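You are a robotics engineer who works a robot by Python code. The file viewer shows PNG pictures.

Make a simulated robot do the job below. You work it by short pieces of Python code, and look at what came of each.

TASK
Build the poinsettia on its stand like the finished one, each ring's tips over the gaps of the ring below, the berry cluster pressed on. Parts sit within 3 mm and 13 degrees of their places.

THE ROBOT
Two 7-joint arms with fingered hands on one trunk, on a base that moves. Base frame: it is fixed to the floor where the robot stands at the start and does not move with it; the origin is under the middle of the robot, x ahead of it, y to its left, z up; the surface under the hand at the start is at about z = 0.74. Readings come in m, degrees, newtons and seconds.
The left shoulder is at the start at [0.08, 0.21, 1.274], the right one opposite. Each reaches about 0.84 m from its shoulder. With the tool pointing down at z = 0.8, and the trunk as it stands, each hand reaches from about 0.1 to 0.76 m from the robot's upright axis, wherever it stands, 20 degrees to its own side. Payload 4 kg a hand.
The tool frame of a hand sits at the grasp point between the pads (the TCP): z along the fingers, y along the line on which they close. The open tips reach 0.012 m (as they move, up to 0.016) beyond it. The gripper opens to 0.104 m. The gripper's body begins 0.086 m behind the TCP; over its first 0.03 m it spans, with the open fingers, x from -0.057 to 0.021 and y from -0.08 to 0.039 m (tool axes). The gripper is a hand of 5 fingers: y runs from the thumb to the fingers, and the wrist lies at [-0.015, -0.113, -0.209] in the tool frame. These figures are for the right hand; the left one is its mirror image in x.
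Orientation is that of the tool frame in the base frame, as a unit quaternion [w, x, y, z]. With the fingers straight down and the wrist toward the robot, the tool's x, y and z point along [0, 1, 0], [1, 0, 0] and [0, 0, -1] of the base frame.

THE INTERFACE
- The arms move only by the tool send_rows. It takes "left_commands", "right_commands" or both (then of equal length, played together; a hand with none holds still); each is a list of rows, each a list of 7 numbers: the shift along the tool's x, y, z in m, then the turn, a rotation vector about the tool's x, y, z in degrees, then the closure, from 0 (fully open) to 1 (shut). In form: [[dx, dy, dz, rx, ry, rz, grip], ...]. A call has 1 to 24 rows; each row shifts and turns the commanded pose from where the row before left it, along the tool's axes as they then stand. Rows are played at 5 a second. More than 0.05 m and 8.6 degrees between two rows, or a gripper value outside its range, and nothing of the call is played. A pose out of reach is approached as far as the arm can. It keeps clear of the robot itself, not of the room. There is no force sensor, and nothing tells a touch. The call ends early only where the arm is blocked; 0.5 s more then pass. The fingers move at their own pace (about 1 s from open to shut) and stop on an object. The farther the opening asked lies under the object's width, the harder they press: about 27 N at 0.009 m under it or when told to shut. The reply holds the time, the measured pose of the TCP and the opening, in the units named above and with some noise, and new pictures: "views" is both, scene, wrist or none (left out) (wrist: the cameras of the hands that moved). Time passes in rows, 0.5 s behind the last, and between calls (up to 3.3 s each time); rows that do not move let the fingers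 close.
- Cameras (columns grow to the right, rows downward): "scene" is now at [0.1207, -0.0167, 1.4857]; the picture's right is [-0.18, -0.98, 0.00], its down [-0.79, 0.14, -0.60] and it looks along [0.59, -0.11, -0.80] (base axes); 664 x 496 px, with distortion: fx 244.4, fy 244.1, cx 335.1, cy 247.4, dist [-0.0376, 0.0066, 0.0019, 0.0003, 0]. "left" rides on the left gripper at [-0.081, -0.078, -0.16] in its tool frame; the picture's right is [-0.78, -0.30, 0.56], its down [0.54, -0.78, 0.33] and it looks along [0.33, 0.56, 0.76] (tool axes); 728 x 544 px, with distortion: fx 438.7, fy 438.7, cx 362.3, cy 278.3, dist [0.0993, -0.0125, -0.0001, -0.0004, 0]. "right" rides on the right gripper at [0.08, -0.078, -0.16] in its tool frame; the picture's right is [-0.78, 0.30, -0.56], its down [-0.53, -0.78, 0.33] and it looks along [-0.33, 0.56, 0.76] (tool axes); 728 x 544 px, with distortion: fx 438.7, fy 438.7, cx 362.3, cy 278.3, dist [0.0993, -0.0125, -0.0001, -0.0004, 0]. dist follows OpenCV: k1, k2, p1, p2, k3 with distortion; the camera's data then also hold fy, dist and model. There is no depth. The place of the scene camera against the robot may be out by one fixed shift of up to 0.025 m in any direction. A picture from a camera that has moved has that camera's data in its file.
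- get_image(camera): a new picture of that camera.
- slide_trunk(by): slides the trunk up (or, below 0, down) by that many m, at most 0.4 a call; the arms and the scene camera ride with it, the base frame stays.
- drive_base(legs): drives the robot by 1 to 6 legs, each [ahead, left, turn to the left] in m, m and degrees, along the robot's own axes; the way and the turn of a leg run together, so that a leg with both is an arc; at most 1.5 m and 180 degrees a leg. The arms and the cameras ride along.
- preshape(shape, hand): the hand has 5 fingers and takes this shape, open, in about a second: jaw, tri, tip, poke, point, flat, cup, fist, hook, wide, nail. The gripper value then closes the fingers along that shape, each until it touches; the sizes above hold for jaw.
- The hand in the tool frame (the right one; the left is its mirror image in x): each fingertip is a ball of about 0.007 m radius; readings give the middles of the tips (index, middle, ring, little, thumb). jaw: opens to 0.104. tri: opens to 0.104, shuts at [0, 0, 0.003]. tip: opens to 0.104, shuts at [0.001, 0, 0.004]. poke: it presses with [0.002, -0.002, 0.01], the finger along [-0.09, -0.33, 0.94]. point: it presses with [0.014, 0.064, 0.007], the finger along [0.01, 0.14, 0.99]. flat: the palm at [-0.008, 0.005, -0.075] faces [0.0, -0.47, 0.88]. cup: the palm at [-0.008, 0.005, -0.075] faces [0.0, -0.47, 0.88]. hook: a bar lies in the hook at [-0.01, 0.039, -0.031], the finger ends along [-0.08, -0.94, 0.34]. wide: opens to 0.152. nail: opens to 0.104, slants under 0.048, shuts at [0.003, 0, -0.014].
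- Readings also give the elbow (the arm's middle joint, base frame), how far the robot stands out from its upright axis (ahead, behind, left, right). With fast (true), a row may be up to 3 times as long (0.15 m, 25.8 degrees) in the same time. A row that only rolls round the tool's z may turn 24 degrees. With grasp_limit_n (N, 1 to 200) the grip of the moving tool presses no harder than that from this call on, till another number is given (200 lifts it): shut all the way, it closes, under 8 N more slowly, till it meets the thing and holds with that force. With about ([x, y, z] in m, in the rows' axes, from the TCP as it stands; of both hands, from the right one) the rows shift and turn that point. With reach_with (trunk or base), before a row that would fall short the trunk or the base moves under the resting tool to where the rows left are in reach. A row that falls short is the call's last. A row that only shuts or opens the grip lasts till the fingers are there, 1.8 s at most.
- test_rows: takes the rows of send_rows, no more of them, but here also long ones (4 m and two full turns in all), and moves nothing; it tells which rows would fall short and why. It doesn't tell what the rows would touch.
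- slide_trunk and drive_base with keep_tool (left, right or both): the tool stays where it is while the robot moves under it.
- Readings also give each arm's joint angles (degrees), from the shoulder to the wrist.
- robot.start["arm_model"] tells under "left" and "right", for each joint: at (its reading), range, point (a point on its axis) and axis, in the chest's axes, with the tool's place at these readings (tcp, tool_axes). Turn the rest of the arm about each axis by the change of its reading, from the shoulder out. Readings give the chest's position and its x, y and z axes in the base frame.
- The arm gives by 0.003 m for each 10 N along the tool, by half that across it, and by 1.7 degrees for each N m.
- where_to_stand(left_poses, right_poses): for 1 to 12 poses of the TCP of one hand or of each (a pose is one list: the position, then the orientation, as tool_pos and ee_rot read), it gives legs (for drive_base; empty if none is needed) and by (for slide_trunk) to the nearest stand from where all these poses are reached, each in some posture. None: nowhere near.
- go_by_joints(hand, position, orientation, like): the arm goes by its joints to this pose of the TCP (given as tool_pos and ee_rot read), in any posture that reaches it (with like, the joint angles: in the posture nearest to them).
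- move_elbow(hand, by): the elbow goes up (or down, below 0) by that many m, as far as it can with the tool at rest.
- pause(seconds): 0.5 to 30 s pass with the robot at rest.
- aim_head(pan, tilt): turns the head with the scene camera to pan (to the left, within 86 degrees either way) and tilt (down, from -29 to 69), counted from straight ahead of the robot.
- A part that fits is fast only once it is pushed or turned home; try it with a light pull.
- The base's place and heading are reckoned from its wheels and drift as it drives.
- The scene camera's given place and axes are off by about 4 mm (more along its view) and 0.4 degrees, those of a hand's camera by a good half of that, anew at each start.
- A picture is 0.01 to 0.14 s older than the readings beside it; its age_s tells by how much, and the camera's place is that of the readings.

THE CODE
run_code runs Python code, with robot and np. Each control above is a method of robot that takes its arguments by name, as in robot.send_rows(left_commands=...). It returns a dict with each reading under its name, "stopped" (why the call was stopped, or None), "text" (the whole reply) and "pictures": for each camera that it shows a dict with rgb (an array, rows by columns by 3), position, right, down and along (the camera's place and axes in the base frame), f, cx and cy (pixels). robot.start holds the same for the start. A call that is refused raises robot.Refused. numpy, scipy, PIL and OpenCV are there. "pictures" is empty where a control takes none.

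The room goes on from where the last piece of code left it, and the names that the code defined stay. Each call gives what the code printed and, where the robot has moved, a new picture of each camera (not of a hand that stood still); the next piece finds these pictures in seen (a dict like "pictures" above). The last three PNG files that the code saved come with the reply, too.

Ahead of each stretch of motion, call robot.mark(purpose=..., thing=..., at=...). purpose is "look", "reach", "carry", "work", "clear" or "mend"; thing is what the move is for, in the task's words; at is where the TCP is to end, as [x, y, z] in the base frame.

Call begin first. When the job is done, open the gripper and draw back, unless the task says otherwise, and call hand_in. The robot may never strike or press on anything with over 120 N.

Request:
begin()

```text
The code runs in /workdir/runs/start0.
t: 0.0
left_tool_pos: [0.4462, 0.0947, 1.0625]
left_ee_rot: [0.0, 0.707, 0.707, 0.0]
left_opening: 0.1038
left_shape: jaw
left_fingertips: [[-0.0062, 0.0573, 0.0031], [0.0115, 0.0595, 0.0039], [0.0282, 0.0599, -0.0006], [0.0433, 0.0579, -0.0194], [-0.0003, -0.0585, 0.0021]]
left_joint angles: [-16.5, 30.0, -6.0, 119.2, -11.4, -114.0, 14.7]
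left_elbow: [0.208, 0.1713, 1.0049]
right_tool_pos: [0.3747, -0.2585, 1.008]
right_ee_rot: [0.0, 0.707, 0.707, 0.0]
right_opening: 0.1036
right_shape: jaw
right_fingertips: [[0.0058, 0.0583, 0.0033], [-0.0115, 0.0589, 0.0041], [-0.028, 0.0586, -0.0007], [-0.0431, 0.0567, -0.0186], [0.0002, -0.0586, 0.0023]]
right_joint angles: [19.8, 6.7, -0.5, 133.8, 11.9, -104.7, -12.5]
right_elbow: [0.0955, -0.214, 0.9746]
trunk travel left (down, up): [-0.649, 0.191]
robot x, y, heading: [-0.0021, -0.0006, 0.1]
stands out: [0.522, 0.27, 0.29, 0.321]
chest position: [0.0023, 0.0002, 1.2749]
chest axes: [[1.0, 0.0, -0.0019], [0.0, 1.0, 0.0004], [0.0019, -0.0004, 1.0]]
head pan, tilt: [-10.3, 53.4]
at 0 s; pictures: scene, right, left
```

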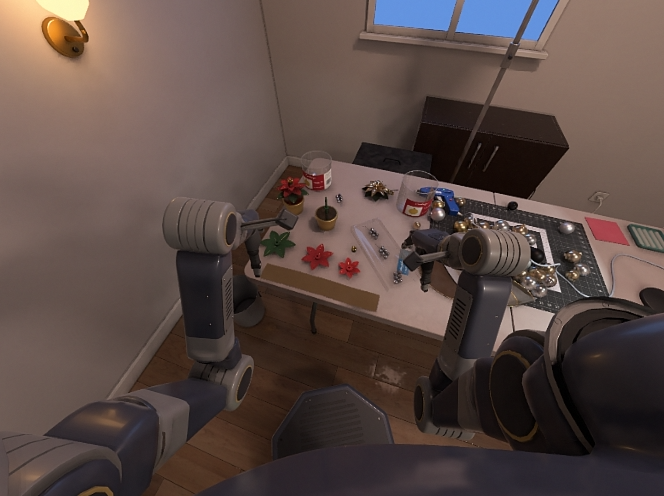

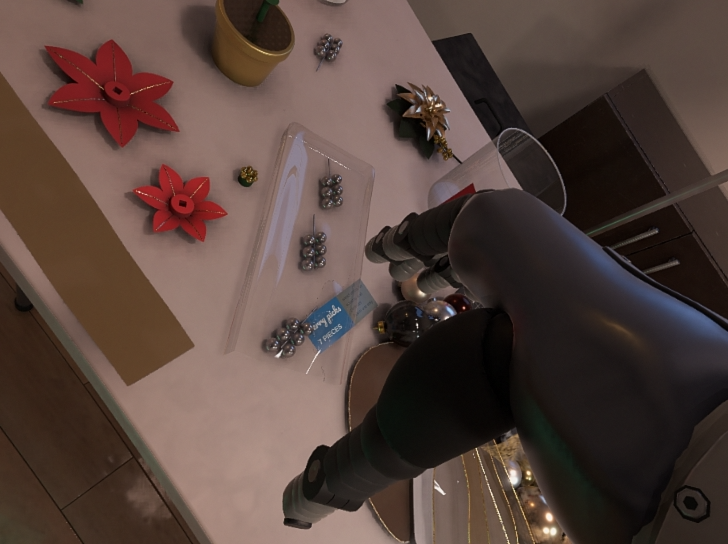

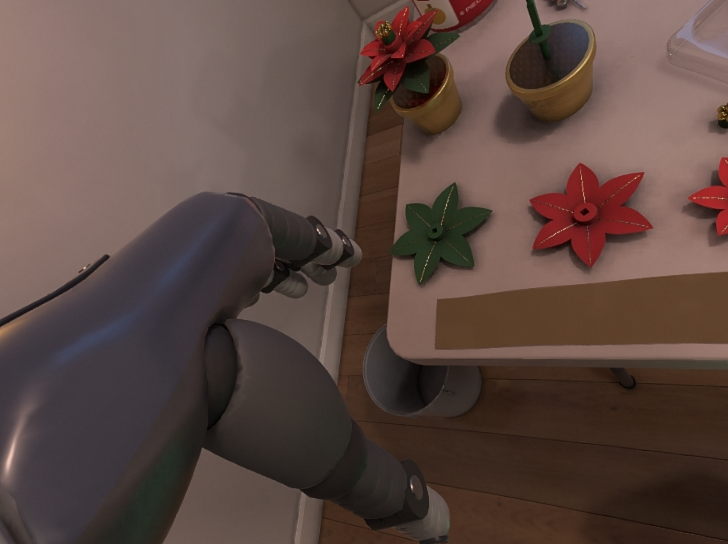

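```python
import numpy as np, cv2, json
from PIL import Image
S=robot.start
print([k for k in S.keys()])
print(S['text'][:3000])
for n,p in S['pictures'].items():
    print(n,{k:(v if k!='rgb' else v.shape) for k,v in p.items()})
print(S['arm_model'])
def crop(p,box,scale,name):
    im=Image.fromarray(p['rgb'] if isinstance(p,dict) else p).crop(box)
    im=im.resize((im.width*scale,im.height*scale),Image.LANCZOS); im.save(name)
P0=S['pictures']
crop(P0['scene'],(240,140,440,320),5,'a.png')
crop(P0['left'],(340,0,728,300),3,'b.png')
crop(P0['right'],(20,0,400,270),3,'c.png')
```

```text
['stopped', 'text', 't', 'left_tool_pos', 'left_ee_rot', 'left_opening', 'left_shape', 'left_fingertips', 'left_joint angles', 'left_elbow', 'right_tool_pos', 'right_ee_rot', 'right_opening', 'right_shape', 'right_fingertips', 'right_joint angles', 'right_elbow', 'trunk travel left (down, up)', 'robot x, y, heading', 'stands out', 'chest position', 'chest axes', 'head pan, tilt', 'pictures', 'arm_model']
t: 0.0
left_tool_pos: [0.4462, 0.0947, 1.0625]
left_ee_rot: [0.0, 0.707, 0.707, 0.0]
left_opening: 0.1038
left_shape: jaw
left_fingertips: [[-0.0062, 0.0573, 0.0031], [0.0115, 0.0595, 0.0039], [0.0282, 0.0599, -0.0006], [0.0433, 0.0579, -0.0194], [-0.0003, -0.0585, 0.0021]]
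left_joint angles: [-16.5, 30.0, -6.0, 119.2, -11.4, -114.0, 14.7]
left_elbow: [0.208, 0.1713, 1.0049]
right_tool_pos: [0.3747, -0.2585, 1.008]
right_ee_rot: [0.0, 0.707, 0.707, 0.0]
right_opening: 0.1036
right_shape: jaw
right_fingertips: [[0.0058, 0.0583, 0.0033], [-0.0115, 0.0589, 0.0041], [-0.028, 0.0586, -0.0007], [-0.0431, 0.0567, -0.0186], [0.0002, -0.0586, 0.0023]]
right_joint angles: [19.8, 6.7, -0.5, 133.8, 11.9, -104.7, -12.5]
right_elbow: [0.0955, -0.214, 0.9746]
trunk travel left (down, up): [-0.649, 0.191]
robot x, y, heading: [-0.0021, -0.0006, 0.1]
stands out: [0.522, 0.27, 0.29, 0.321]
chest position: [0.0023, 0.0002, 1.2749]
chest axes: [[1.0, 0.0, -0.0019], [0.0, 1.0, 0.0004], [0.0019, -0.0004, 1.0]]
head pan, tilt: [-10.3, 53.4]
scene {'position': array([ 0.1207, -0.0167,  1.4857]), 'right': array([-0.1796, -0.9837,  0.    ]), 'down': array([-0.7905,  0.1444, -0.5952]), 'along': array([ 0.5855, -0.1069, -0.8036]), 'f': 244.4, 'cx': 335.1, 'cy': 247.4, 'fy': 244.1, 'dist': array([-0.0376,  0.0066,  0.0019,  0.0003,  0.    ]), 'model': 'radial', 'age_s': 0.046, 'rgb': (496, 664, 3)}
right {'position': array([ 0.299 , -0.1782,  1.1682]), 'right': array([ 0.2958, -0.777 ,  0.5557]), 'down': array([-0.7784, -0.5334, -0.3313]), 'along': array([ 0.5538, -0.3345, -0.7625]), 'f': 438.7, 'cx': 362.3, 'cy': 278.3, 'fy': 438.7, 'dist': array([ 0.0993, -0.0125, -0.0001, -0.0004,  0.    ]), 'model': 'radial', 'age_s': 0.039, 'rgb': (544, 728, 3)}
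left {'position': array([0.3674, 0.0134, 1.2219]), 'right': array([-0.2963, -0.7756, -0.5573]), 'down': array([-0.777 ,  0.5351, -0.3316]), 'along': array([ 0.5554,  0.3348, -0.7612]), 'f': 438.7, 'cx': 362.3, 'cy': 278.3, 'fy': 438.7, 'dist': array([ 0.0993, -0.0125, -0.0001, -0.0004,  0.    ]), 'model': 'radial', 'age_s': 0.036, 'rgb': (544, 728, 3)}
{'left': {'at': [-16.53, 30.04, -5.97, 119.2, -11.42, -113.98, 14.67], 'range': [[-107.0, 107.0], [-66.0, 124.0], [-147.0, 147.0], [2.0, 147.0], [-164.0, 164.0], [-115.0, 115.0], [-172.0, 172.0]], 'point': [[0.0775, 0.2105, 0.0702], [0.0776, 0.2105, 0.0002], [0.121, 0.1977, -0.0777], [0.2062, 0.1746, -0.2693], [0.2341, 0.1582, -0.1767], [0.3277, 0.1111, -0.0017], [0.37, 0.1111, -0.0575]], 'axis': [[-0.0019, 0.0004, 1.0], [-0.2845, -0.9587, -0.0002], [-0.4815, 0.1428, 0.8648], [-0.3692, -0.9279, -0.0524], [-0.459, 0.231, -0.8579], [-0.2019, -0.9675, -0.1525], [-0.6039, 0.0004, 0.797]], 'slides': [False, False, False, False, False, False, False], 'tcp': [0.4417, 0.096, -0.2106], 'tool_axes': [[0.0, 1.0, -0.0004], [1.0, 0.0, 0.0027], [0.0027, -0.0004, -1.0]]}, 'right': {'at': [19.78, 6.67, -0.51, 133.82, 11.89, -104.71, -12.5], 'range': [[-107.0, 107.0], [-66.0, 124.0], [-147.0, 147.0], [2.0, 147.0], [-164.0, 164.0], [-115.0, 115.0], [-172.0, 172.0]], 'point': [[0.0775, -0.2095, 0.0703], [0.0776, -0.2095, 0.0003], [0.0876, -0.2131, -0.089], [0.0922, -0.2149, -0.2999], [0.1352, -0.2298, -0.2131], [0.2574, -0.2724, -0.0554], [0.2997, -0.2725, -0.1112]], 'axis': [[0.0019, -0.0004, -1.0], [-0.3384, -0.941, -0.0003], [0.1111, -0.0397, -0.993], [-0.3301, -0.9439, 0.0008], [0.5994, -0.2089, 0.7727], [-0.1727, -0.9763, -0.13], [0.6038, -0.0007, -0.7971]], 'slides': [False, False, False, False, False, False, False], 'tcp': [0.3714, -0.2576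, -0.2644], 'tool_axes': [[0.0003, 1.0, -0.0006], [1.0, -0.0003, 0.0025], [0.0025, -0.0006, -1.0]]}}
at 0 s; pictures: a.png, b.png, c.png
```

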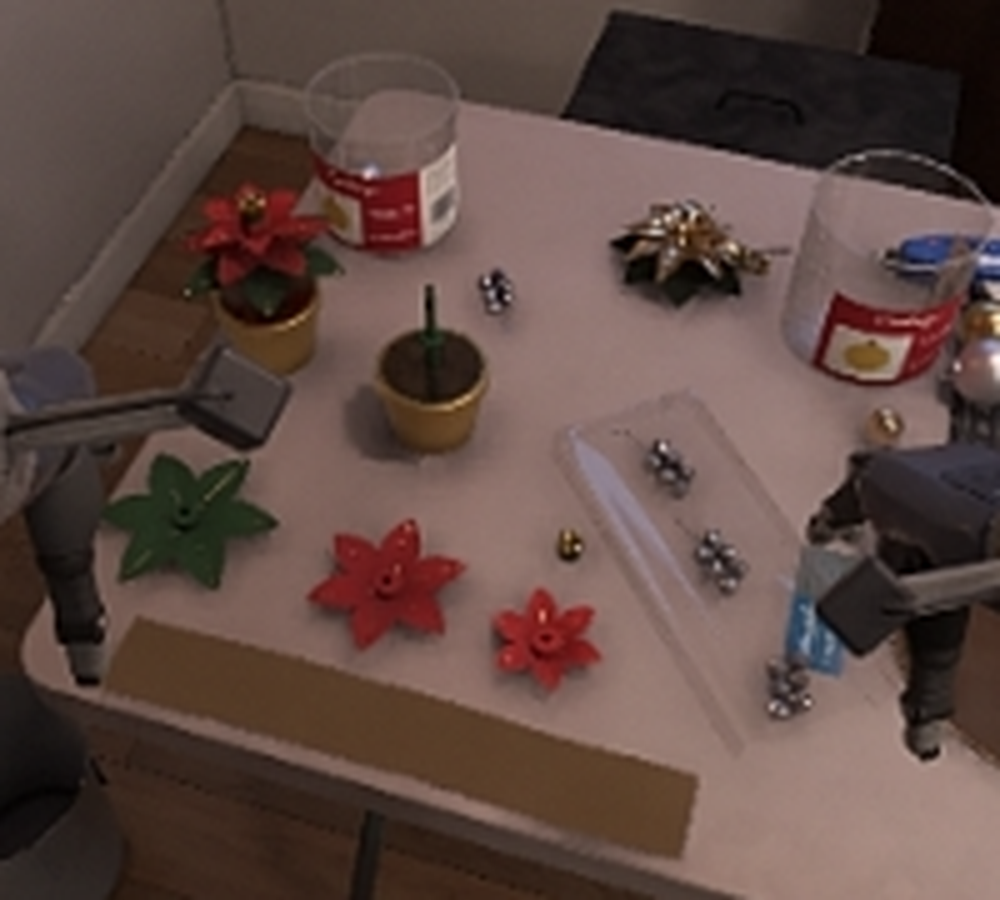

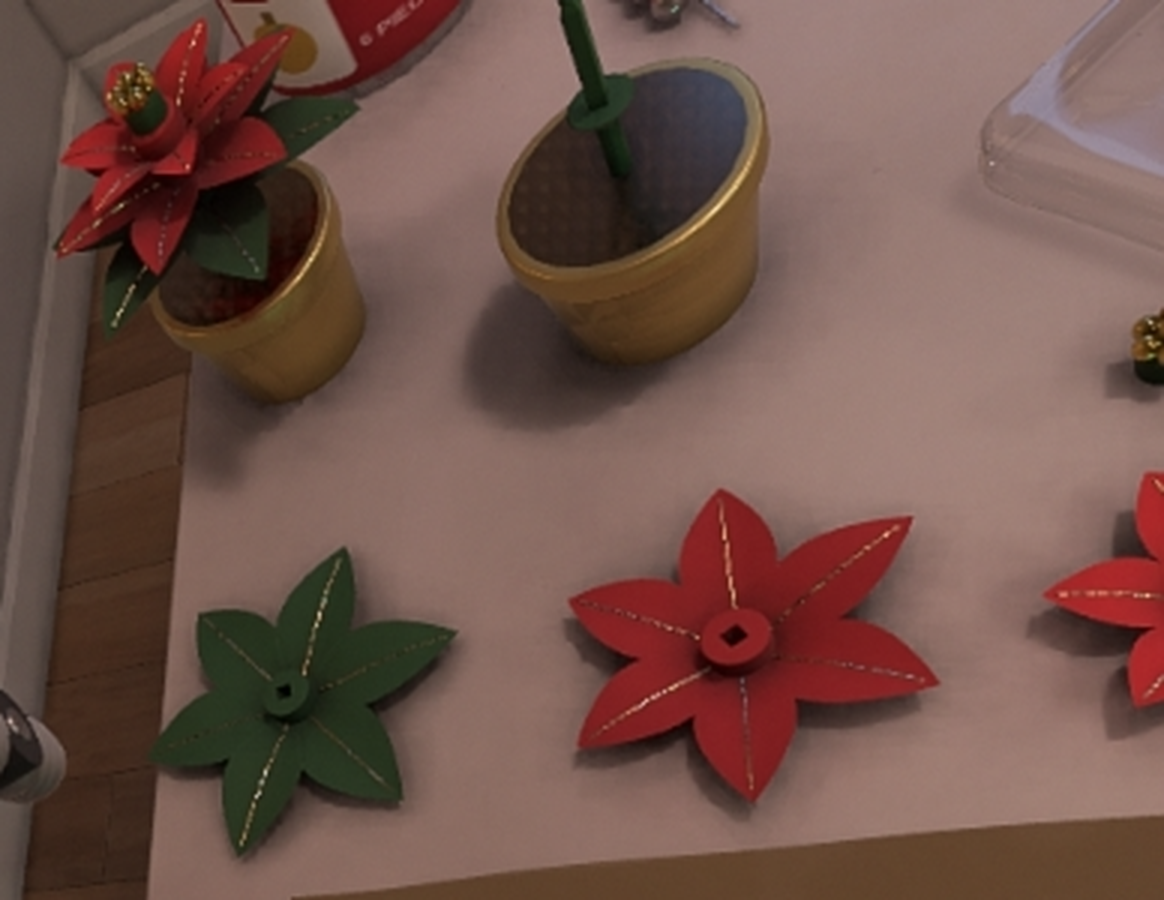

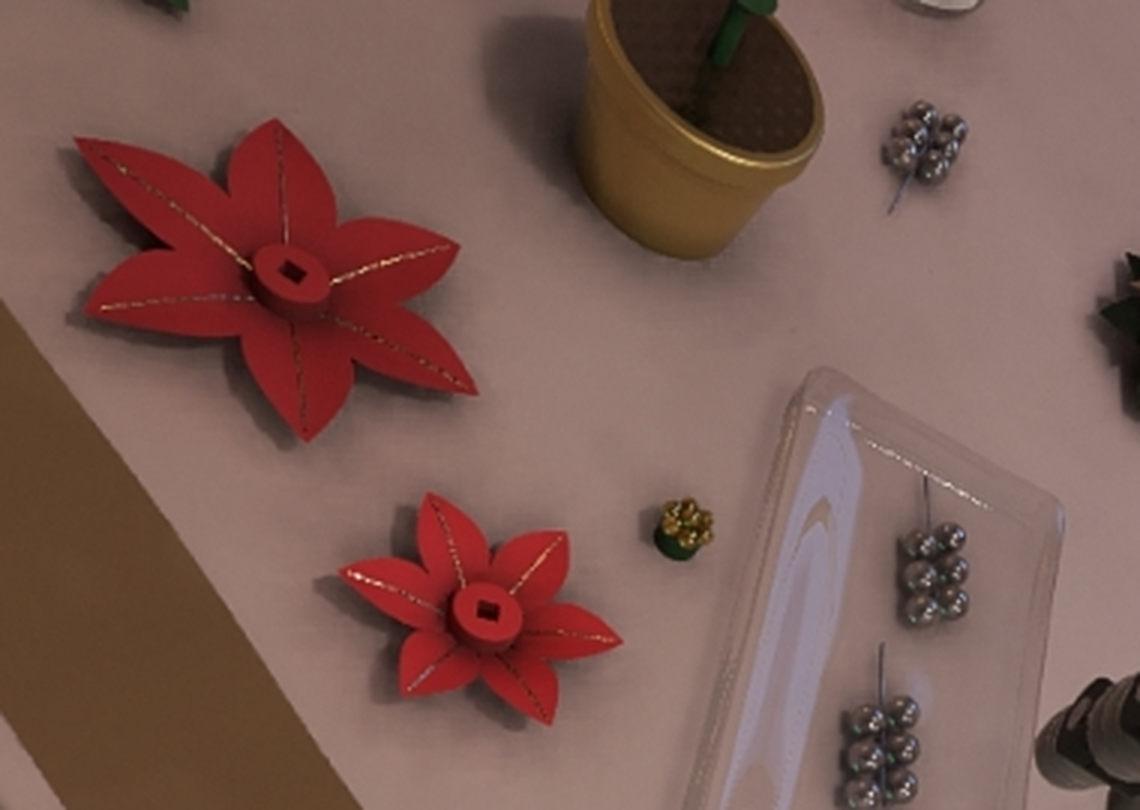

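```python
from scipy.spatial.transform import Rotation as Rot
from scipy.optimize import least_squares
from PIL import ImageDraw
def K(p): return np.array([[p['f'],0,p['cx']],[0,p.get('fy',p['f']),p['cy']],[0,0,1.]])
def Rc(p): return np.array([p['right'],p['down'],p['along']]).T
def ray(p,uv):
    n=cv2.undistortPointsIter(np.array(uv,float).reshape(-1,1,2),K(p),np.array(p['dist'],float),None,None,(3,50,1e-9)).reshape(-1,2)[0]
    d=Rc(p)@np.array([n[0],n[1],1.]); return d/np.linalg.norm(d)
def proj(p,X):
    X=np.atleast_2d(np.array(X,float)); Xc=(X-p['position'])@Rc(p)
    uv,_=cv2.projectPoints(Xc,np.zeros(3),np.zeros(3),K(p),np.array(p['dist'],float)); uv=uv.reshape(-1,2)
    return uv if len(uv)>1 else uv[0]
def onz(p,uv,z):
    d=ray(p,uv); return p['position']+d*(z-p['position'][2])/d[2]
def tri(obs):
    A=np.zeros((3,3));b=np.zeros(3)
    for p,uv in obs:
        d=ray(p,uv);M=np.eye(3)-np.outer(d,d);A+=M;b+=M@p['position']
    X=np.linalg.solve(A,b)
    return X,[np.round(proj(p,X)-uv,1) for p,uv in obs]
def avg(cam,n=8):
    ps=[robot.get_image(camera=cam)['pictures'][cam] for i in range(n)]
    p=dict(ps[-1]); p['rgb']=np.clip(np.mean([q['rgb'].astype(float) for q in ps],0)+.5,0,255).astype(np.uint8)
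    for k in ['position','right','down','along']: p[k]=np.mean([q[k] for q in ps],0)
    return p
def zoom(p,box,s,name,gamma=0.7,pts=None,grid=True):
    a=(255*(p['rgb']/255.)**gamma).astype(np.uint8)
    im=Image.fromarray(a).crop(box); im=im.resize((im.width*s,im.height*s),Image.BICUBIC)
    d=ImageDraw.Draw(im)
    if grid:
        st=10 if s>=6 else 20
        for u in range((box[0]//st+1)*st,box[2],st):
            x=(u-box[0]+.5)*s; d.line([x,0,x,8],fill='yellow'); d.text((x-8,10),str(u),fill='yellow')
        for v in range((box[1]//st+1)*st,box[3],st):
            y=(v-box[1]+.5)*s; d.line([0,y,8,y],fill='yellow'); d.text((10,y-5),str(v),fill='yellow')
    if pts is not None:
        for u,v in np.atleast_2d(pts):
            x=(u-box[0]+.5)*s;y=(v-box[1]+.5)*s; d.ellipse([x-1.5,y-1.5,x+1.5,y+1.5],fill='cyan')
    if name: im.save(name)
    return im
r=robot.get_image(camera='left'); print(r['text'])
A0={c:avg(c) for c in ['scene','left','right']}
for c in A0: print(A0[c]['position'],P0[c]['position'])
print(robot.get_image(camera='left')['text'])
zoom(A0['left'],(350,0,480,140),8,'a.png')
zoom(A0['left'],(490,0,610,130),8,'b.png')
zoom(A0['scene'],(255,165,375,285),9,'c.png')
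```

```text
taken
[ 0.1207 -0.0167  1.4857] [ 0.1207 -0.0167  1.4857]
[0.3674 0.0134 1.2219] [0.3674 0.0134 1.2219]
[ 0.299  -0.1782  1.1682] [ 0.299  -0.1782  1.1682]
taken
at 0 s; pictures: a.png, b.png, c.png
```

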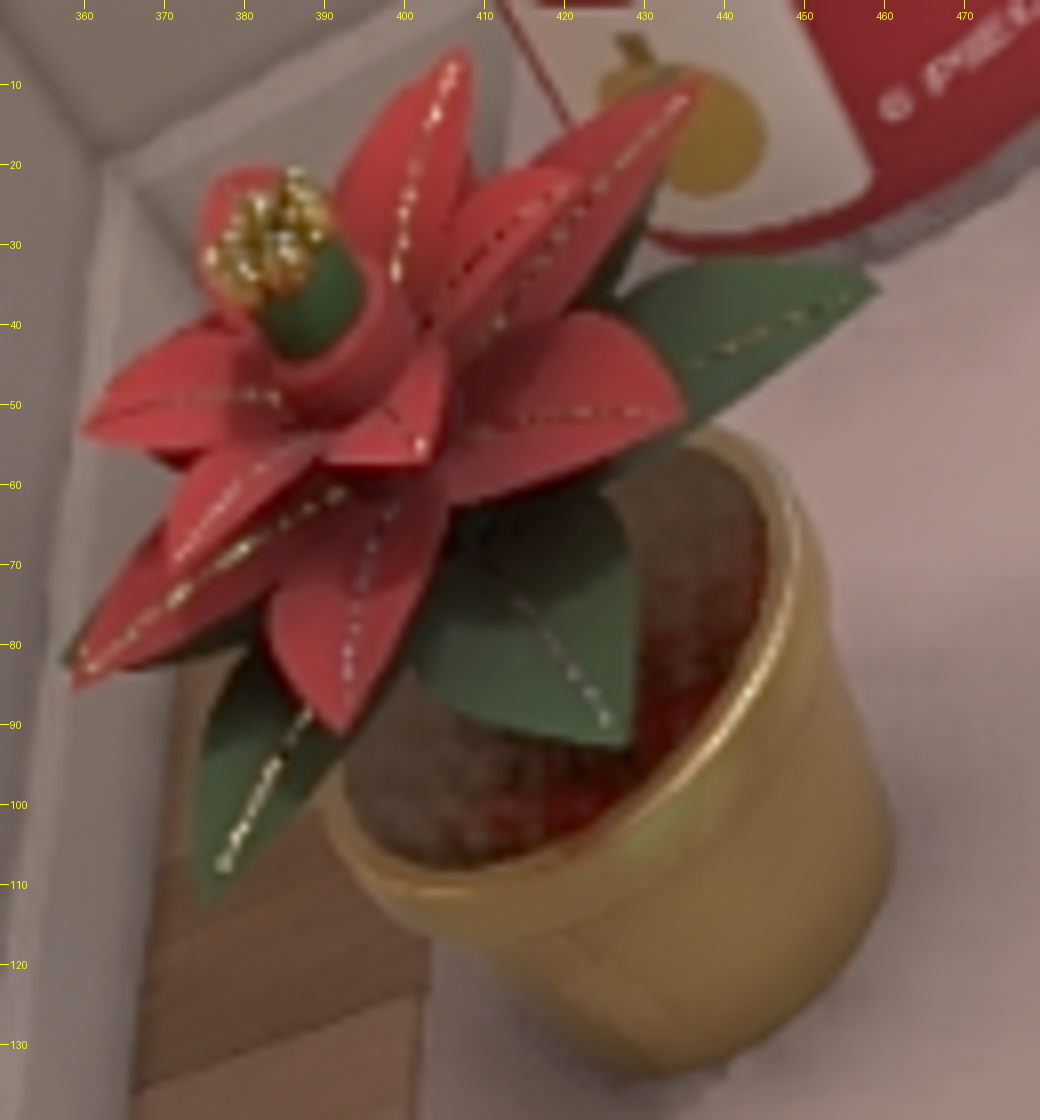

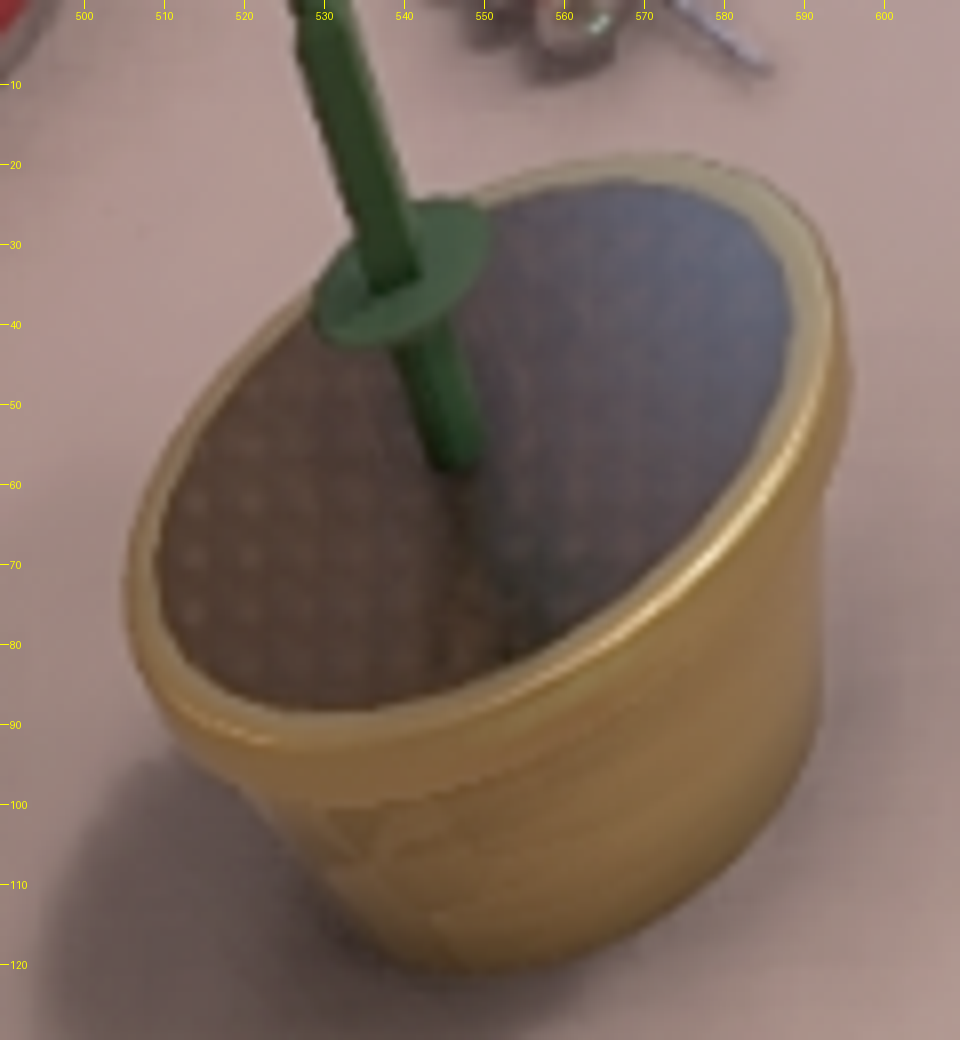

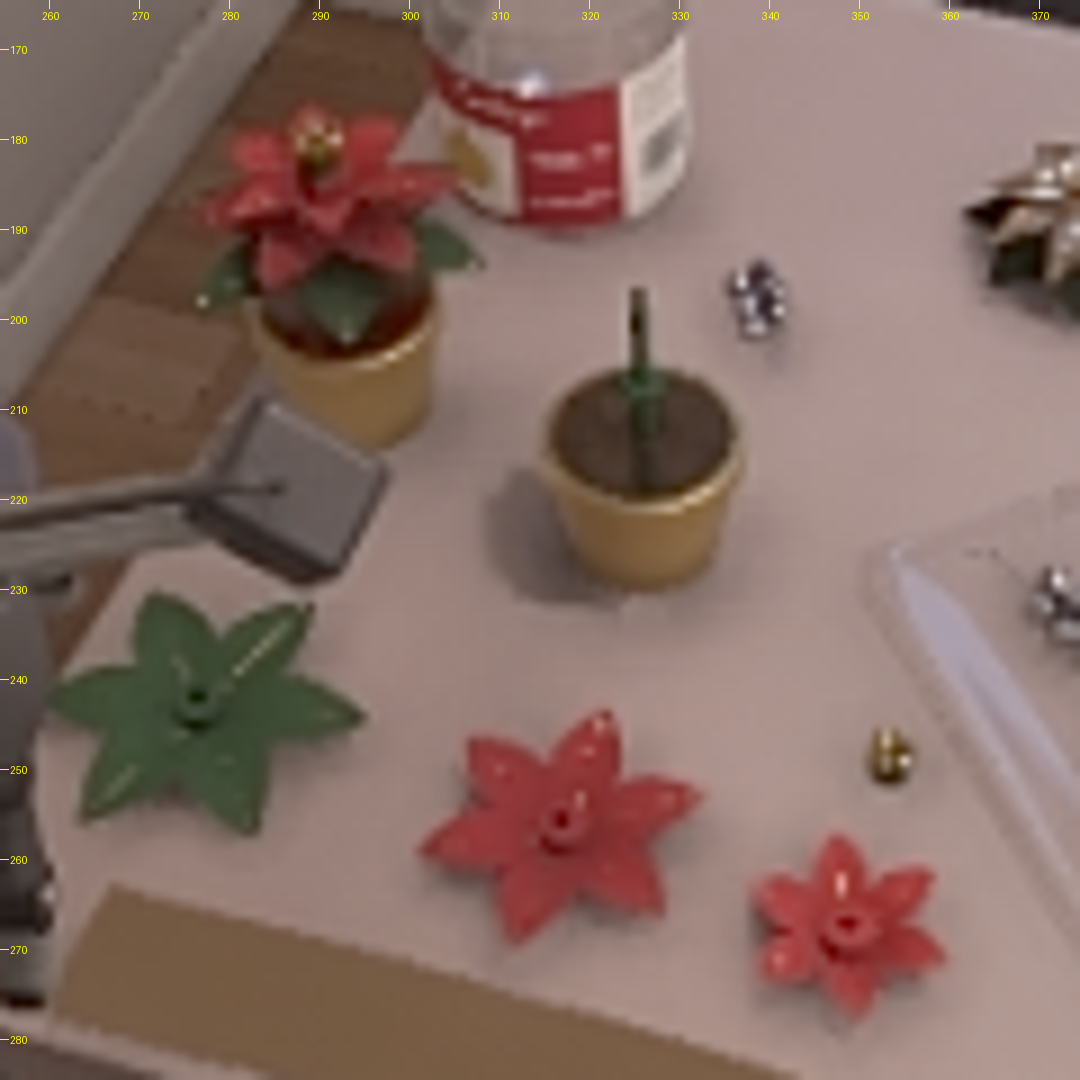

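```python
zoom(A0['left'],(385,175,500,292),9,'a.png')
zoom(A0['left'],(522,155,660,275),8,'b.png')
zoom(A0['right'],(38,32,188,155),8,'c.png')
```

```text
at 0 s; pictures: a.png, b.png, c.png
```

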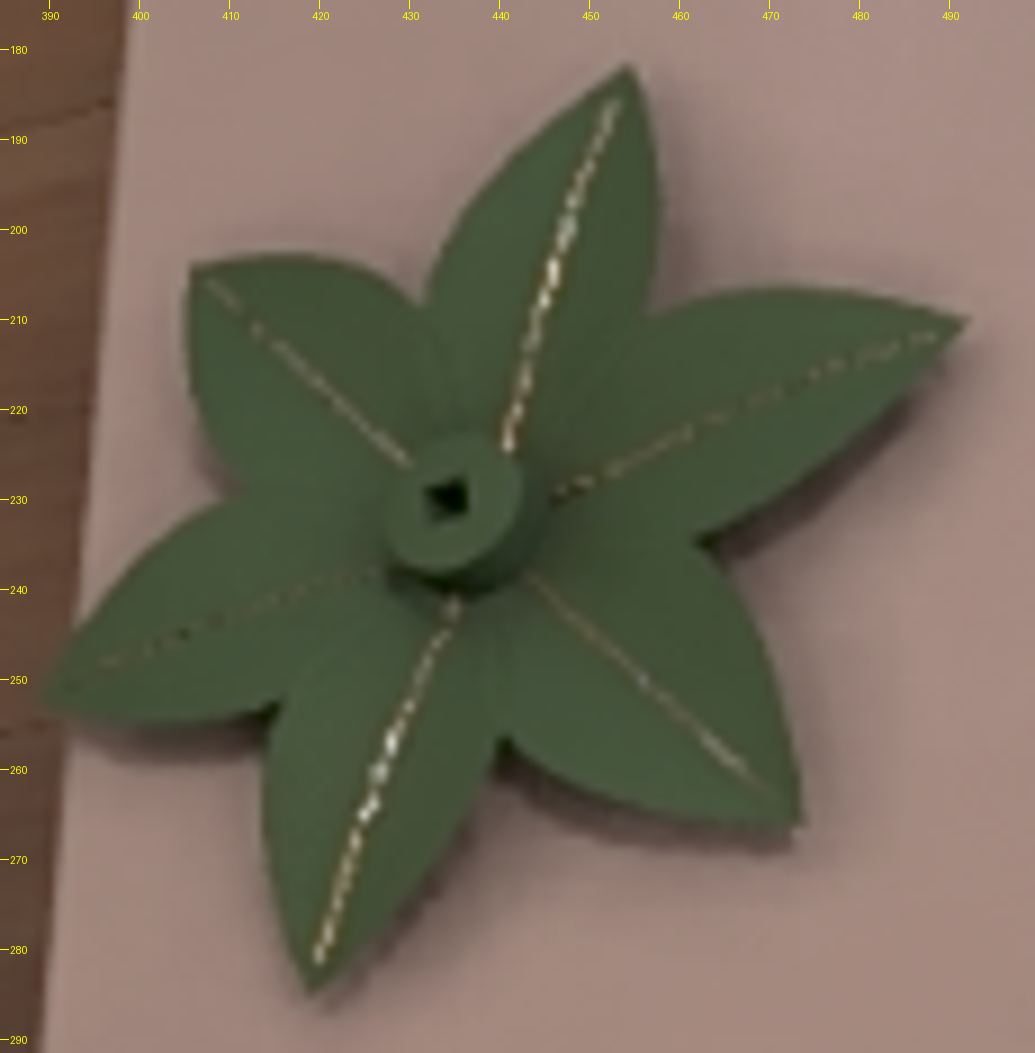

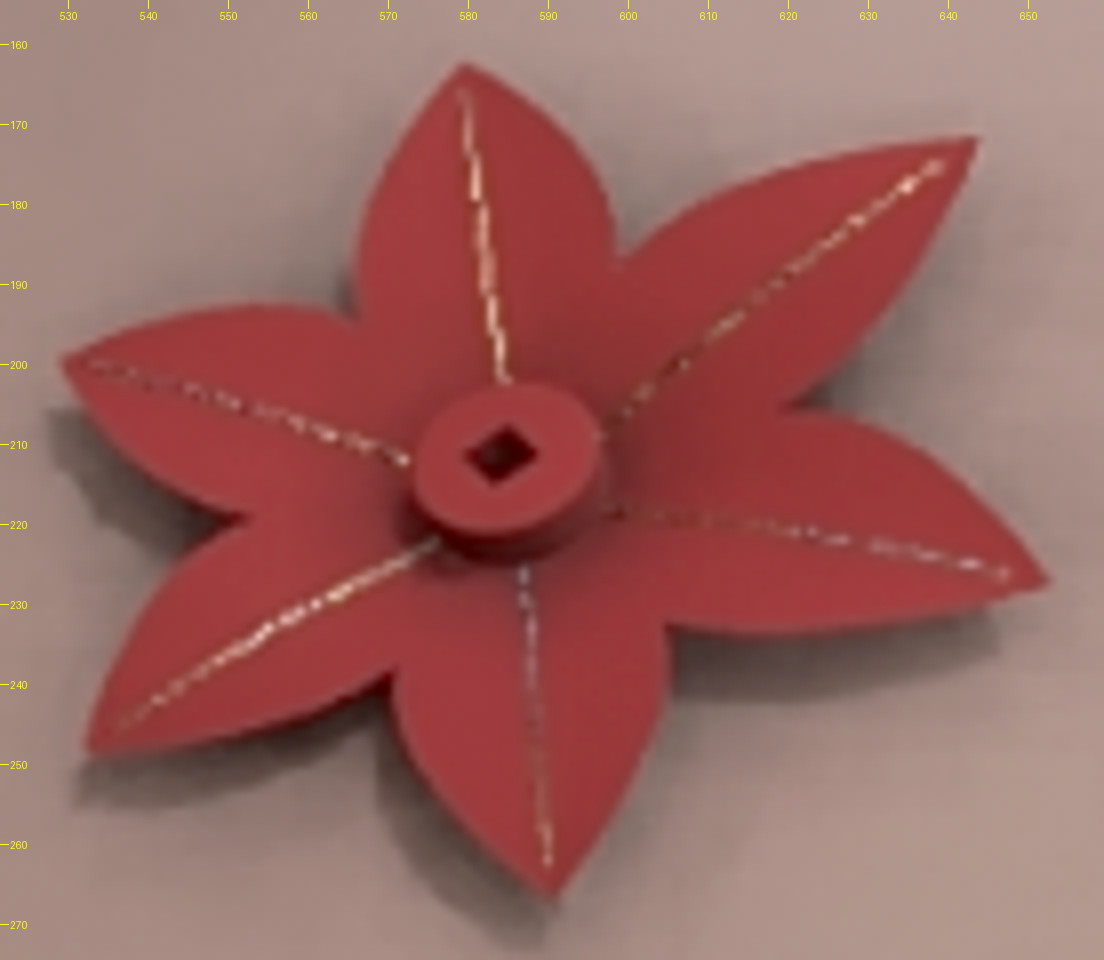

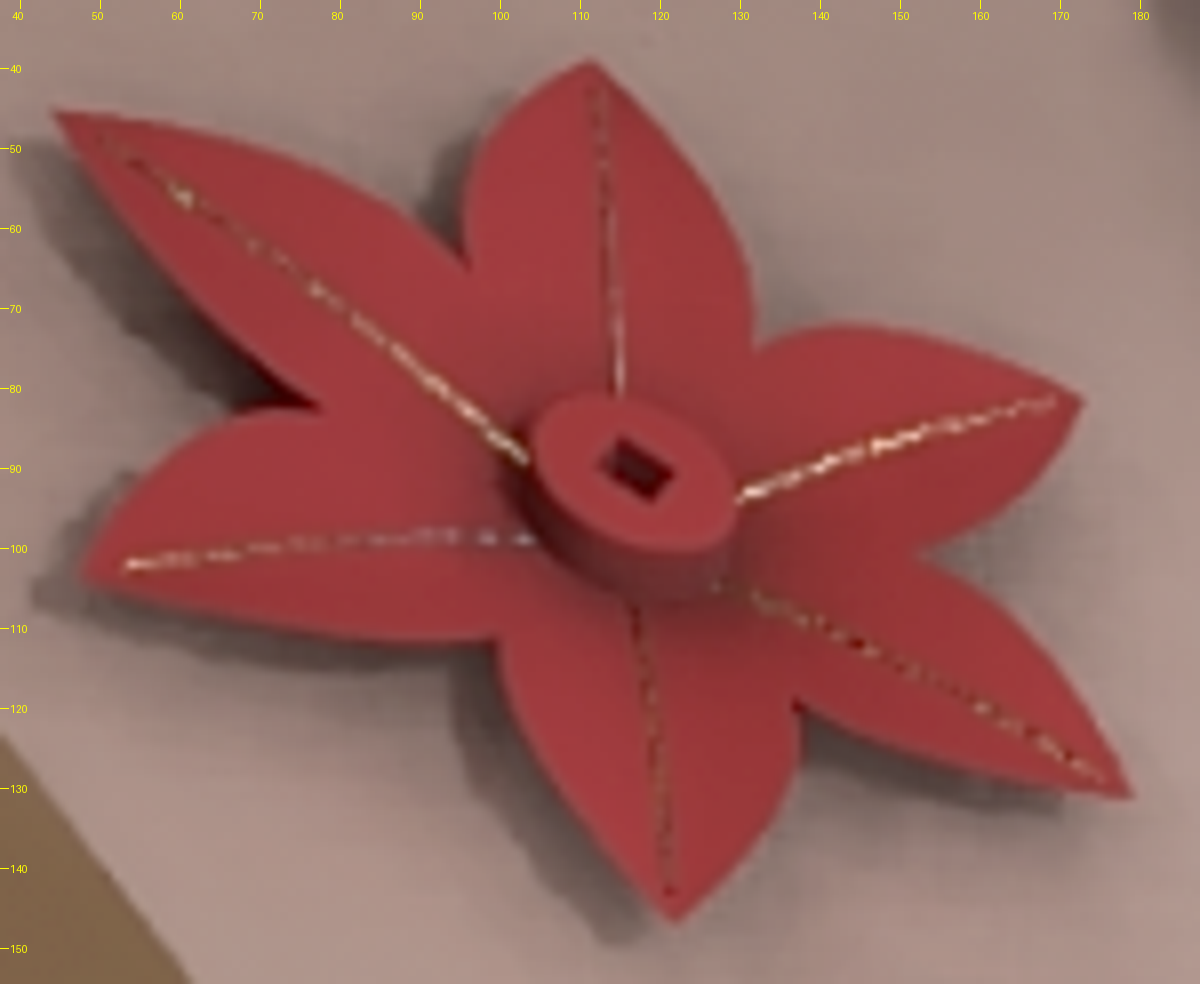

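```python
zoom(A0['right'],(125,150,270,250),8,'a.png')
zoom(A0['right'],(205,0,305,95),10,'b.png')
zoom(A0['left'],(678,90,728,245),7,'c.png')
```

```text
at 0 s; pictures: a.png, b.png, c.png
```

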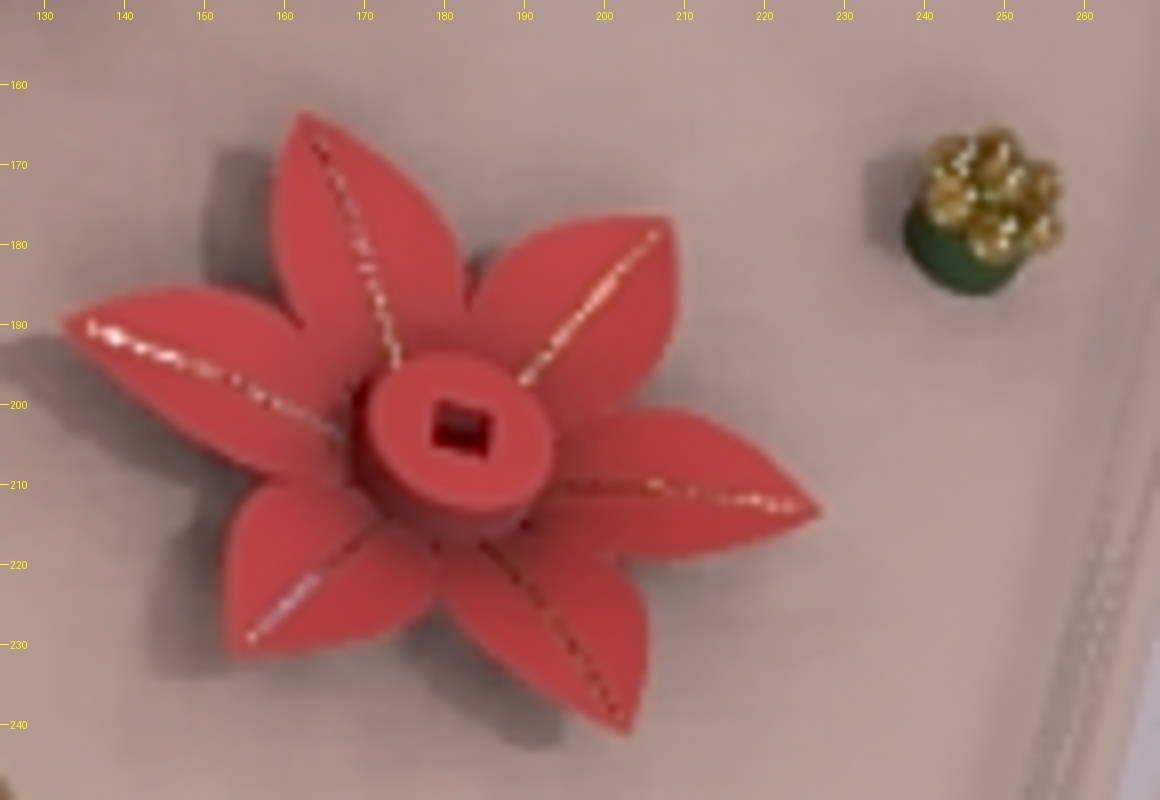

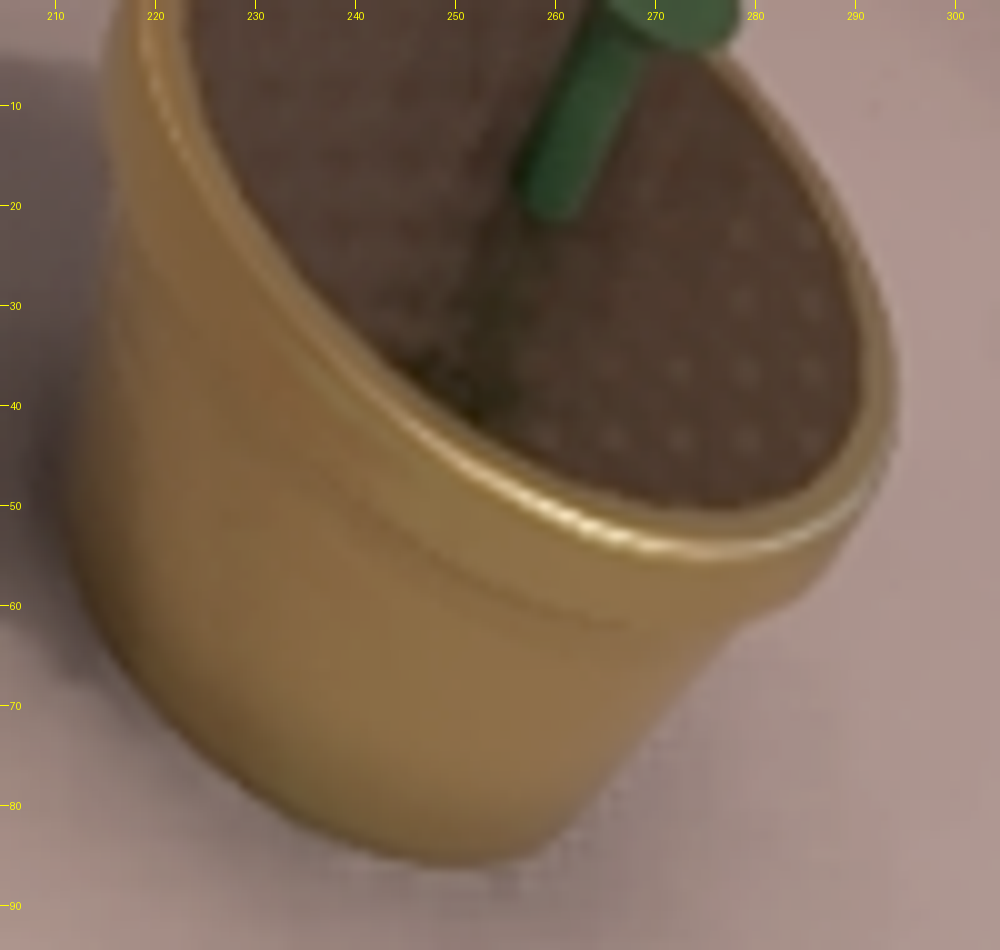

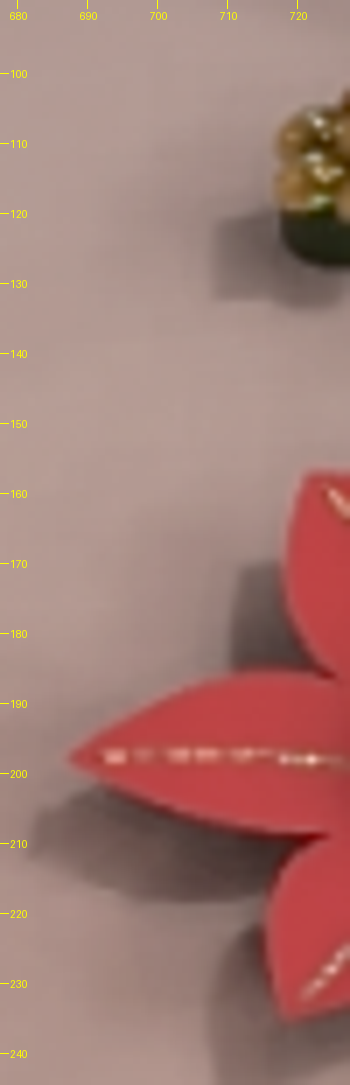

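```python
np.set_printoptions(precision=4,suppress=True,linewidth=160)
def px(box,s,*xy): return [np.array([box[0]+x/s-.5,box[1]+y/s-.5]) for x,y in xy]
L,R,Sc=A0['left'],A0['right'],A0['scene']
# big red: order counter-clockwise?  left view
bL=px((522,155),8,(466,61),(980,136),(1052,581),(553,902),(84,754),(58,360),(501,455))
bR=px((38,32),8,(1086,401),(1135,798),(676,924),(80,580),(50,108),(591,58),(636,468))
bS=px((255,165),9,(607,708),(706,796),(664,915),(514,945),(418,853),(470,738),(562,820))
for a,b,c in zip(bL,bR,bS):
    X,e=tri([(L,a),(R,b)]); print(X,e, 'scene err',proj(Sc,X)-c)
gL=px((385,175),9,(629,62),(972,318),(805,826),(312,997),(38,702),(190,264),(447,498))
gS=px((255,165),9,(313,603),(368,716),(254,836),(80,823),(44,698),(152,592),(197,697))
print('green')
for a,c in zip(gL,gS):
    X,e=tri([(L,a),(Sc,c)]); print(X,e)
sR=px((125,150),8,(303,111),(672,217),(824,511),(631,737),(232,659),(60,322),(462,428))
sS=px((255,165),9,(838,833),(934,870),(946,962),(858,1019),(762,975),(752,884),(848,923))
print('small')
for a,c in zip(sR,sS):
    X,e=tri([(R,a),(Sc,c)]); print(X,e)
print(tri([(R,sR[5]),(L,px((678,90),7,(66,758))[0])]))
print(tri([(R,sR[0]),(L,px((678,90),7,(305,472))[0])]))
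print('stem foot',tri([(L,px((490,0),8,(455,452))[0]),(R,px((205,0),10,(553,198))[0])]))
print('collar',tri([(L,px((490,0),8,(402,272))[0]),(Sc,px((255,165),9,(642,385))[0])]))
print('berry',tri([(R,px((125,150),8,(995,190))[0]),(Sc,px((255,165),9,(889,748))[0])]))
```

```text
[ 0.6661 -0.0729  0.7616] [array([-0. , -0.1]), array([-0.1, -0. ])] scene err [1.6655 2.0179]
[ 0.6148 -0.1068  0.7638] [array([-0.1, -0.3]), array([-0.3,  0.1])] scene err [2.1152 1.7081]
[ 0.561  -0.0805  0.7626] [array([-0.1, -0.7]), array([-0.7,  0.3])] scene err [2.1178 2.331 ]
[ 0.5576 -0.0194  0.7597] [array([-0.2, -1.1]), array([-1.4,  0.4])] scene err [1.4286 3.0124]
[0.6077 0.0147 0.7604] [array([-0.1, -0.7]), array([-0.9,  0.2])] scene err [0.7127 2.5909]
[ 0.6626 -0.0117  0.7605] [array([-0.1, -0.3]), array([-0.3,  0. ])] scene err [0.6258 1.9759]
[ 0.6118 -0.0461  0.7635] [array([-0.1, -0.5]), array([-0.6,  0.2])] scene err [1.5208 2.2771]
green
[0.6147 0.034  0.9224] [array([ 0.2, -0.4]), array([-0.1,  0.1])]
[0.6022 0.0229 0.8733] [array([ 0.2, -0.2]), array([-0.1,  0. ])]
[0.5824 0.0679 0.8394] [array([-1.4,  0.7]), array([ 0.4, -0. ])]
[0.6081 0.1311 0.8251] [array([-2.7,  0. ]), array([0.8, 0.4])]
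[0.6596 0.1427 0.8364] [array([-1.8, -0.6]), array([0.5, 0.5])]
[0.7057 0.1011 0.8346] [array([-2.4, -0.8]), array([0.6, 0.6])]
[0.6288 0.0811 0.8634] [array([-2.1,  0.5]), array([0.7, 0.2])]
small
[ 0.5171 -0.1292  0.8636] [array([  9.1, -12.1]), array([0.4, 3.7])]
[ 0.5092 -0.159   0.8701] [array([-2.9,  2.3]), array([ 0.1, -0.9])]
[ 0.5431 -0.1822  0.7701] [array([-12.5,   8.4]), array([ 0.8, -4.2])]
[ 0.6729 -0.1875  0.4777] [array([-1.6,  2.1]), array([-0.1, -0.9])]
[ 0.586  -0.1273  0.6413] [array([  4.7, -16.3]), array([2.3, 4.7])]
[ 0.5334 -0.1093  0.7966] [array([  9.5, -22.7]), array([2.2, 6.1])]
[ 0.5618 -0.147   0.7439] [array([ 2.4, -3.3]), array([0.2, 1.2])]
(array([ 0.5542, -0.1108,  0.7533]), [array([ 15.5, -12. ]), array([ 7.3, 18.7])])
(array([ 0.5452, -0.1262,  0.8232]), [array([12.5, -8.7]), array([ 4.3, 15.9])])
stem foot (array([ 0.7695, -0.1051,  0.815 ]), [array([-0.,  0.]), array([ 0. , -0.1])])
collar (array([ 0.7484, -0.0984,  0.8694]), [array([-1.8, -1.9]), array([0.2, 0.7])])
berry (array([ 0.6542, -0.1844,  0.7299]), [array([ 2.1, -1.6]), array([-0.1,  0.8])])
at 0 s; pictures: none, as the robot has not moved
```

```python
def adj(p,d):
    q=dict(p); Rr=Rot.from_rotvec(d[3:6]).as_matrix()
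    q['position']=p['position']+d[:3]
    for k in ['right','down','along']: q[k]=Rr@p[k]
    return q
sL=px((678,90),7,(66,758),(305,472))
sS2=[sS[5]]+sS[:5]+[sS[6]]
def ringpts(v):
    x,y,zt,zh,rad,a=v
    return np.array([[x+rad*np.cos(a-i*np.pi/3),y+rad*np.sin(a-i*np.pi/3),zt] for i in range(6)]+[[x,y,zh]])
stemL=px((490,0),8,(455,452),(402,272)); stemR=px((205,0),10,(553,198)); stemS=px((255,165),9,(642,385),(638,290))
berR=px((125,150),8,(995,190))[0]; berS=px((255,165),9,(889,748))[0]
def res(v):
    l,r,s=adj(L,v[0:6]),adj(R,v[6:12]),adj(Sc,v[12:18])
    g,b,m=ringpts(v[18:24]),ringpts(v[24:30]),ringpts(v[30:36])
    o=[v[0:3]/.002,v[3:6]/.003,v[6:9]/.002,v[9:12]/.003,v[12:15]/.013,v[15:18]/.005]
    o+=[(proj(l,g)-gL).ravel()/.4,(proj(s,g)-gS).ravel()/.5,(proj(l,b)-bL).ravel()/.4,(proj(r,b)-bR).ravel()/.4,(proj(s,b)-bS).ravel()/.5,
        (proj(r,m)-sR).ravel()/.4,(proj(s,m)-sS2).ravel()/.5,(proj(l,m[:2])-sL).ravel()/.5]
    x,y,z0,z1,z2=v[36:41]
    o+=[(proj(l,[[x,y,z0],[x,y,z1]])-stemL).ravel()/.7,(proj(r,[x,y,z0])-stemR[0])/.7,(proj(s,[[x,y,z1],[x,y,z2]])-stemS).ravel()/.7]
    o+=[(proj(r,v[41:44])-berR)/.7,(proj(s,v[41:44])-berS)/.7]
    return np.concatenate(o)
v0=np.r_[np.zeros(18),.66,.1,.75,.76,.07,-.5, .61,-.046,.76,.763,.06,-.45, .58,-.15,.76,.763,.04,.8, .77,-.105,.815,.84,.89, .65,-.18,.76]
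sol=least_squares(res,v0); v=sol.x
print(sol.cost,len(sol.fun)); print(v[:18].reshape(3,6))
for n,i in [('green',18),('big',24),('small',30)]: print(n,v[i:i+5],np.degrees(v[i+5]))
print(v[36:41],v[41:44]); print(np.round(sol.fun,1))
print(np.sqrt(np.diag(np.linalg.inv(sol.jac.T@sol.jac)))[18:])
L1,R1,S1=adj(L,v[0:6]),adj(R,v[6:12]),adj(Sc,v[12:18]); V0=v.copy()
```

```text
16.41374634799735 134
[[ 0.0016 -0.0007 -0.0019  0.0011  0.      0.0005]
 [-0.0013  0.0007  0.0017  0.0015  0.0001 -0.0004]
 [-0.0136 -0.0031  0.0069 -0.0011  0.0009  0.0017]]
green [0.6839 0.0928 0.7785 0.7865 0.0692] -44.700568776485184
big [ 0.6104 -0.0454  0.764   0.7663  0.0605] -25.779773770884383
small [ 0.543  -0.1476  0.7677  0.7664  0.0427] 54.3718884103618
[ 0.7669 -0.1042  0.8174  0.8484  0.8997] [ 0.6222 -0.1819  0.7652]
[ 0.8 -0.3 -1.   0.4  0.   0.2 -0.7  0.4  0.9  0.5  0.  -0.1 -1.  -0.2  0.5 -0.2  0.2  0.3  0.4  0.  -0.3  0.1  0.1 -0.5 -0.3  0.3 -0.4 -0.3  0.3  0.5 -0.1
  0.1  0.1 -0.3  0.3  0.5  0.4 -0.4  0.8 -0.1 -1.3 -0.   0.4  0.   0.5 -0.2 -0.8  0.3 -0.6  0.7  0.   0.7  0.9 -1.5 -0.  -0.6  0.3  0.   0.4 -0.4  0.1 -1.1
  0.6  0.7 -0.5  0.5 -0.9 -0.6  0.1  0.3  0.4  0.1  0.2  0.1  0.2  0.3  0.7 -0.5  0.6  0.1  0.1  0.8 -0.8  0.6 -1.1  0.   0.2  0.2 -0.4 -0.4 -0.4  0.2  0.2
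  0.7 -0.5 -0.   0.8 -0.8 -0.2  0.1  0.6  0.3 -0.9 -0.5 -0.5 -0.5  0.2 -0.2  0.9  0.1  0.6 -0.3 -1.   0.2 -0.1  0.1 -0.2  0.1  0.4  0.3  0.3 -0.4 -0.3  0.2
 -0.2  0.1 -0.2 -0.2 -0.1  0.   0.1 -0.1 -0.1  0.4]
[0.0089 0.0036 0.0116 0.0114 0.0018 0.0038 0.0045 0.0018 0.0067 0.0066 0.0009 0.0027 0.0036 0.0019 0.0066 0.0066 0.0006 0.0041 0.007  0.0019 0.0061 0.0058
 0.0062 0.0106 0.0024 0.0138]
at 0 s; pictures: none, as the robot has not moved
```

```python
def topview(p,c,z,half,n=500,gamma=.7):
    g=np.linspace(half,-half,n); X,Y=np.meshgrid(g,g,indexing='ij')
    P=np.stack([c[0]+X,c[1]+Y,np.full_like(X,z)],-1).reshape(-1,3)
    uv=proj(p,P).reshape(n,n,2).astype(np.float32)
    a=cv2.remap(p['rgb'],uv[...,0],uv[...,1],cv2.INTER_CUBIC)
    return (255*(a/255.)**gamma).astype(np.uint8)
gc=onz(L1,gL[6],0.766); print(gc,[onz(L1,u,0.757) for u in gL[:6]])
ims=[topview(L1,gc,.766,.025,400),topview(L1,v[24:26],.7663,.025,400),topview(R1,v[24:26],.7663,.025,400),topview(R1,v[30:32],.7664,.025,400),topview(L1,v[36:38],v[39],.025,400),topview(R1,v[41:43],v[43],.025,400)]
Image.fromarray(np.vstack([np.hstack(ims[:3]),np.hstack(ims[3:])])).save('a.png')
Image.fromarray(topview(S1,(.7,-.1),.745,.45,900)).save('b.png')
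zoom(Sc,(200,260,460,470),4,'c.png',gamma=.5)
# table z from cardboard corners
print(tri([(R1,(128,385)),(S1,(376,311))]),tri([(R1,(194,346)),(S1,(379,294.5))]))
print(tri([(L1,(437,299)),(S1,px((255,165),9,(112,885))[0])]))
for uv in [(313,333),(313,308),(330,385),(240,300)]: print(uv,onz(S1,uv,0),onz(S1,uv,.25),onz(S1,uv,.745))
print(onz(L1,(628,383),0),onz(L1,(620,368),0), tri([(L1,(628,383)),(S1,(313,331))]))
```

```text
[0.6989 0.0965 0.766 ] [array([0.7511, 0.0458, 0.757 ]), array([0.6808, 0.0263, 0.757 ]), array([0.6291, 0.0777, 0.757 ]), array([0.6477, 0.1476, 0.757 ]), array([0.7174, 0.1668, 0.757 ]), array([0.7697, 0.1158, 0.757 ])]
(array([ 0.3761, -0.1991,  0.7558]), [array([0.3, 1.8]), array([-0.4, -0.3])]) (array([ 0.4308, -0.2271,  0.7494]), [array([-0., -0.]), array([-0.,  0.])])
(array([0.619 , 0.1354, 0.7553]), [array([-0.2,  0. ]), array([0.1, 0. ])])
(313, 333) [0.5827 0.0283 0.    ] [0.5031 0.0203 0.25  ] [0.3453 0.0043 0.745 ]
(313, 308) [0.7413 0.0081 0.    ] [0.635  0.0034 0.25  ] [ 0.4248 -0.0058  0.745 ]
(330, 385) [ 0.2888 -0.0263  0.    ] [ 0.2583 -0.0252  0.25  ] [ 0.1981 -0.023   0.745 ]
(240, 300) [0.8802 0.4754 0.    ] [0.7507 0.3925 0.25  ] [0.4943 0.2282 0.745 ]
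[0.5823 0.0192 0.    ] [ 0.6179  0.0141 -0.    ] (array([0.5664, 0.0214, 0.088 ]), [array([-1.1,  0.8]), array([ 0.4, -0.2])])
at 0 s; pictures: a.png, b.png, c.png
```

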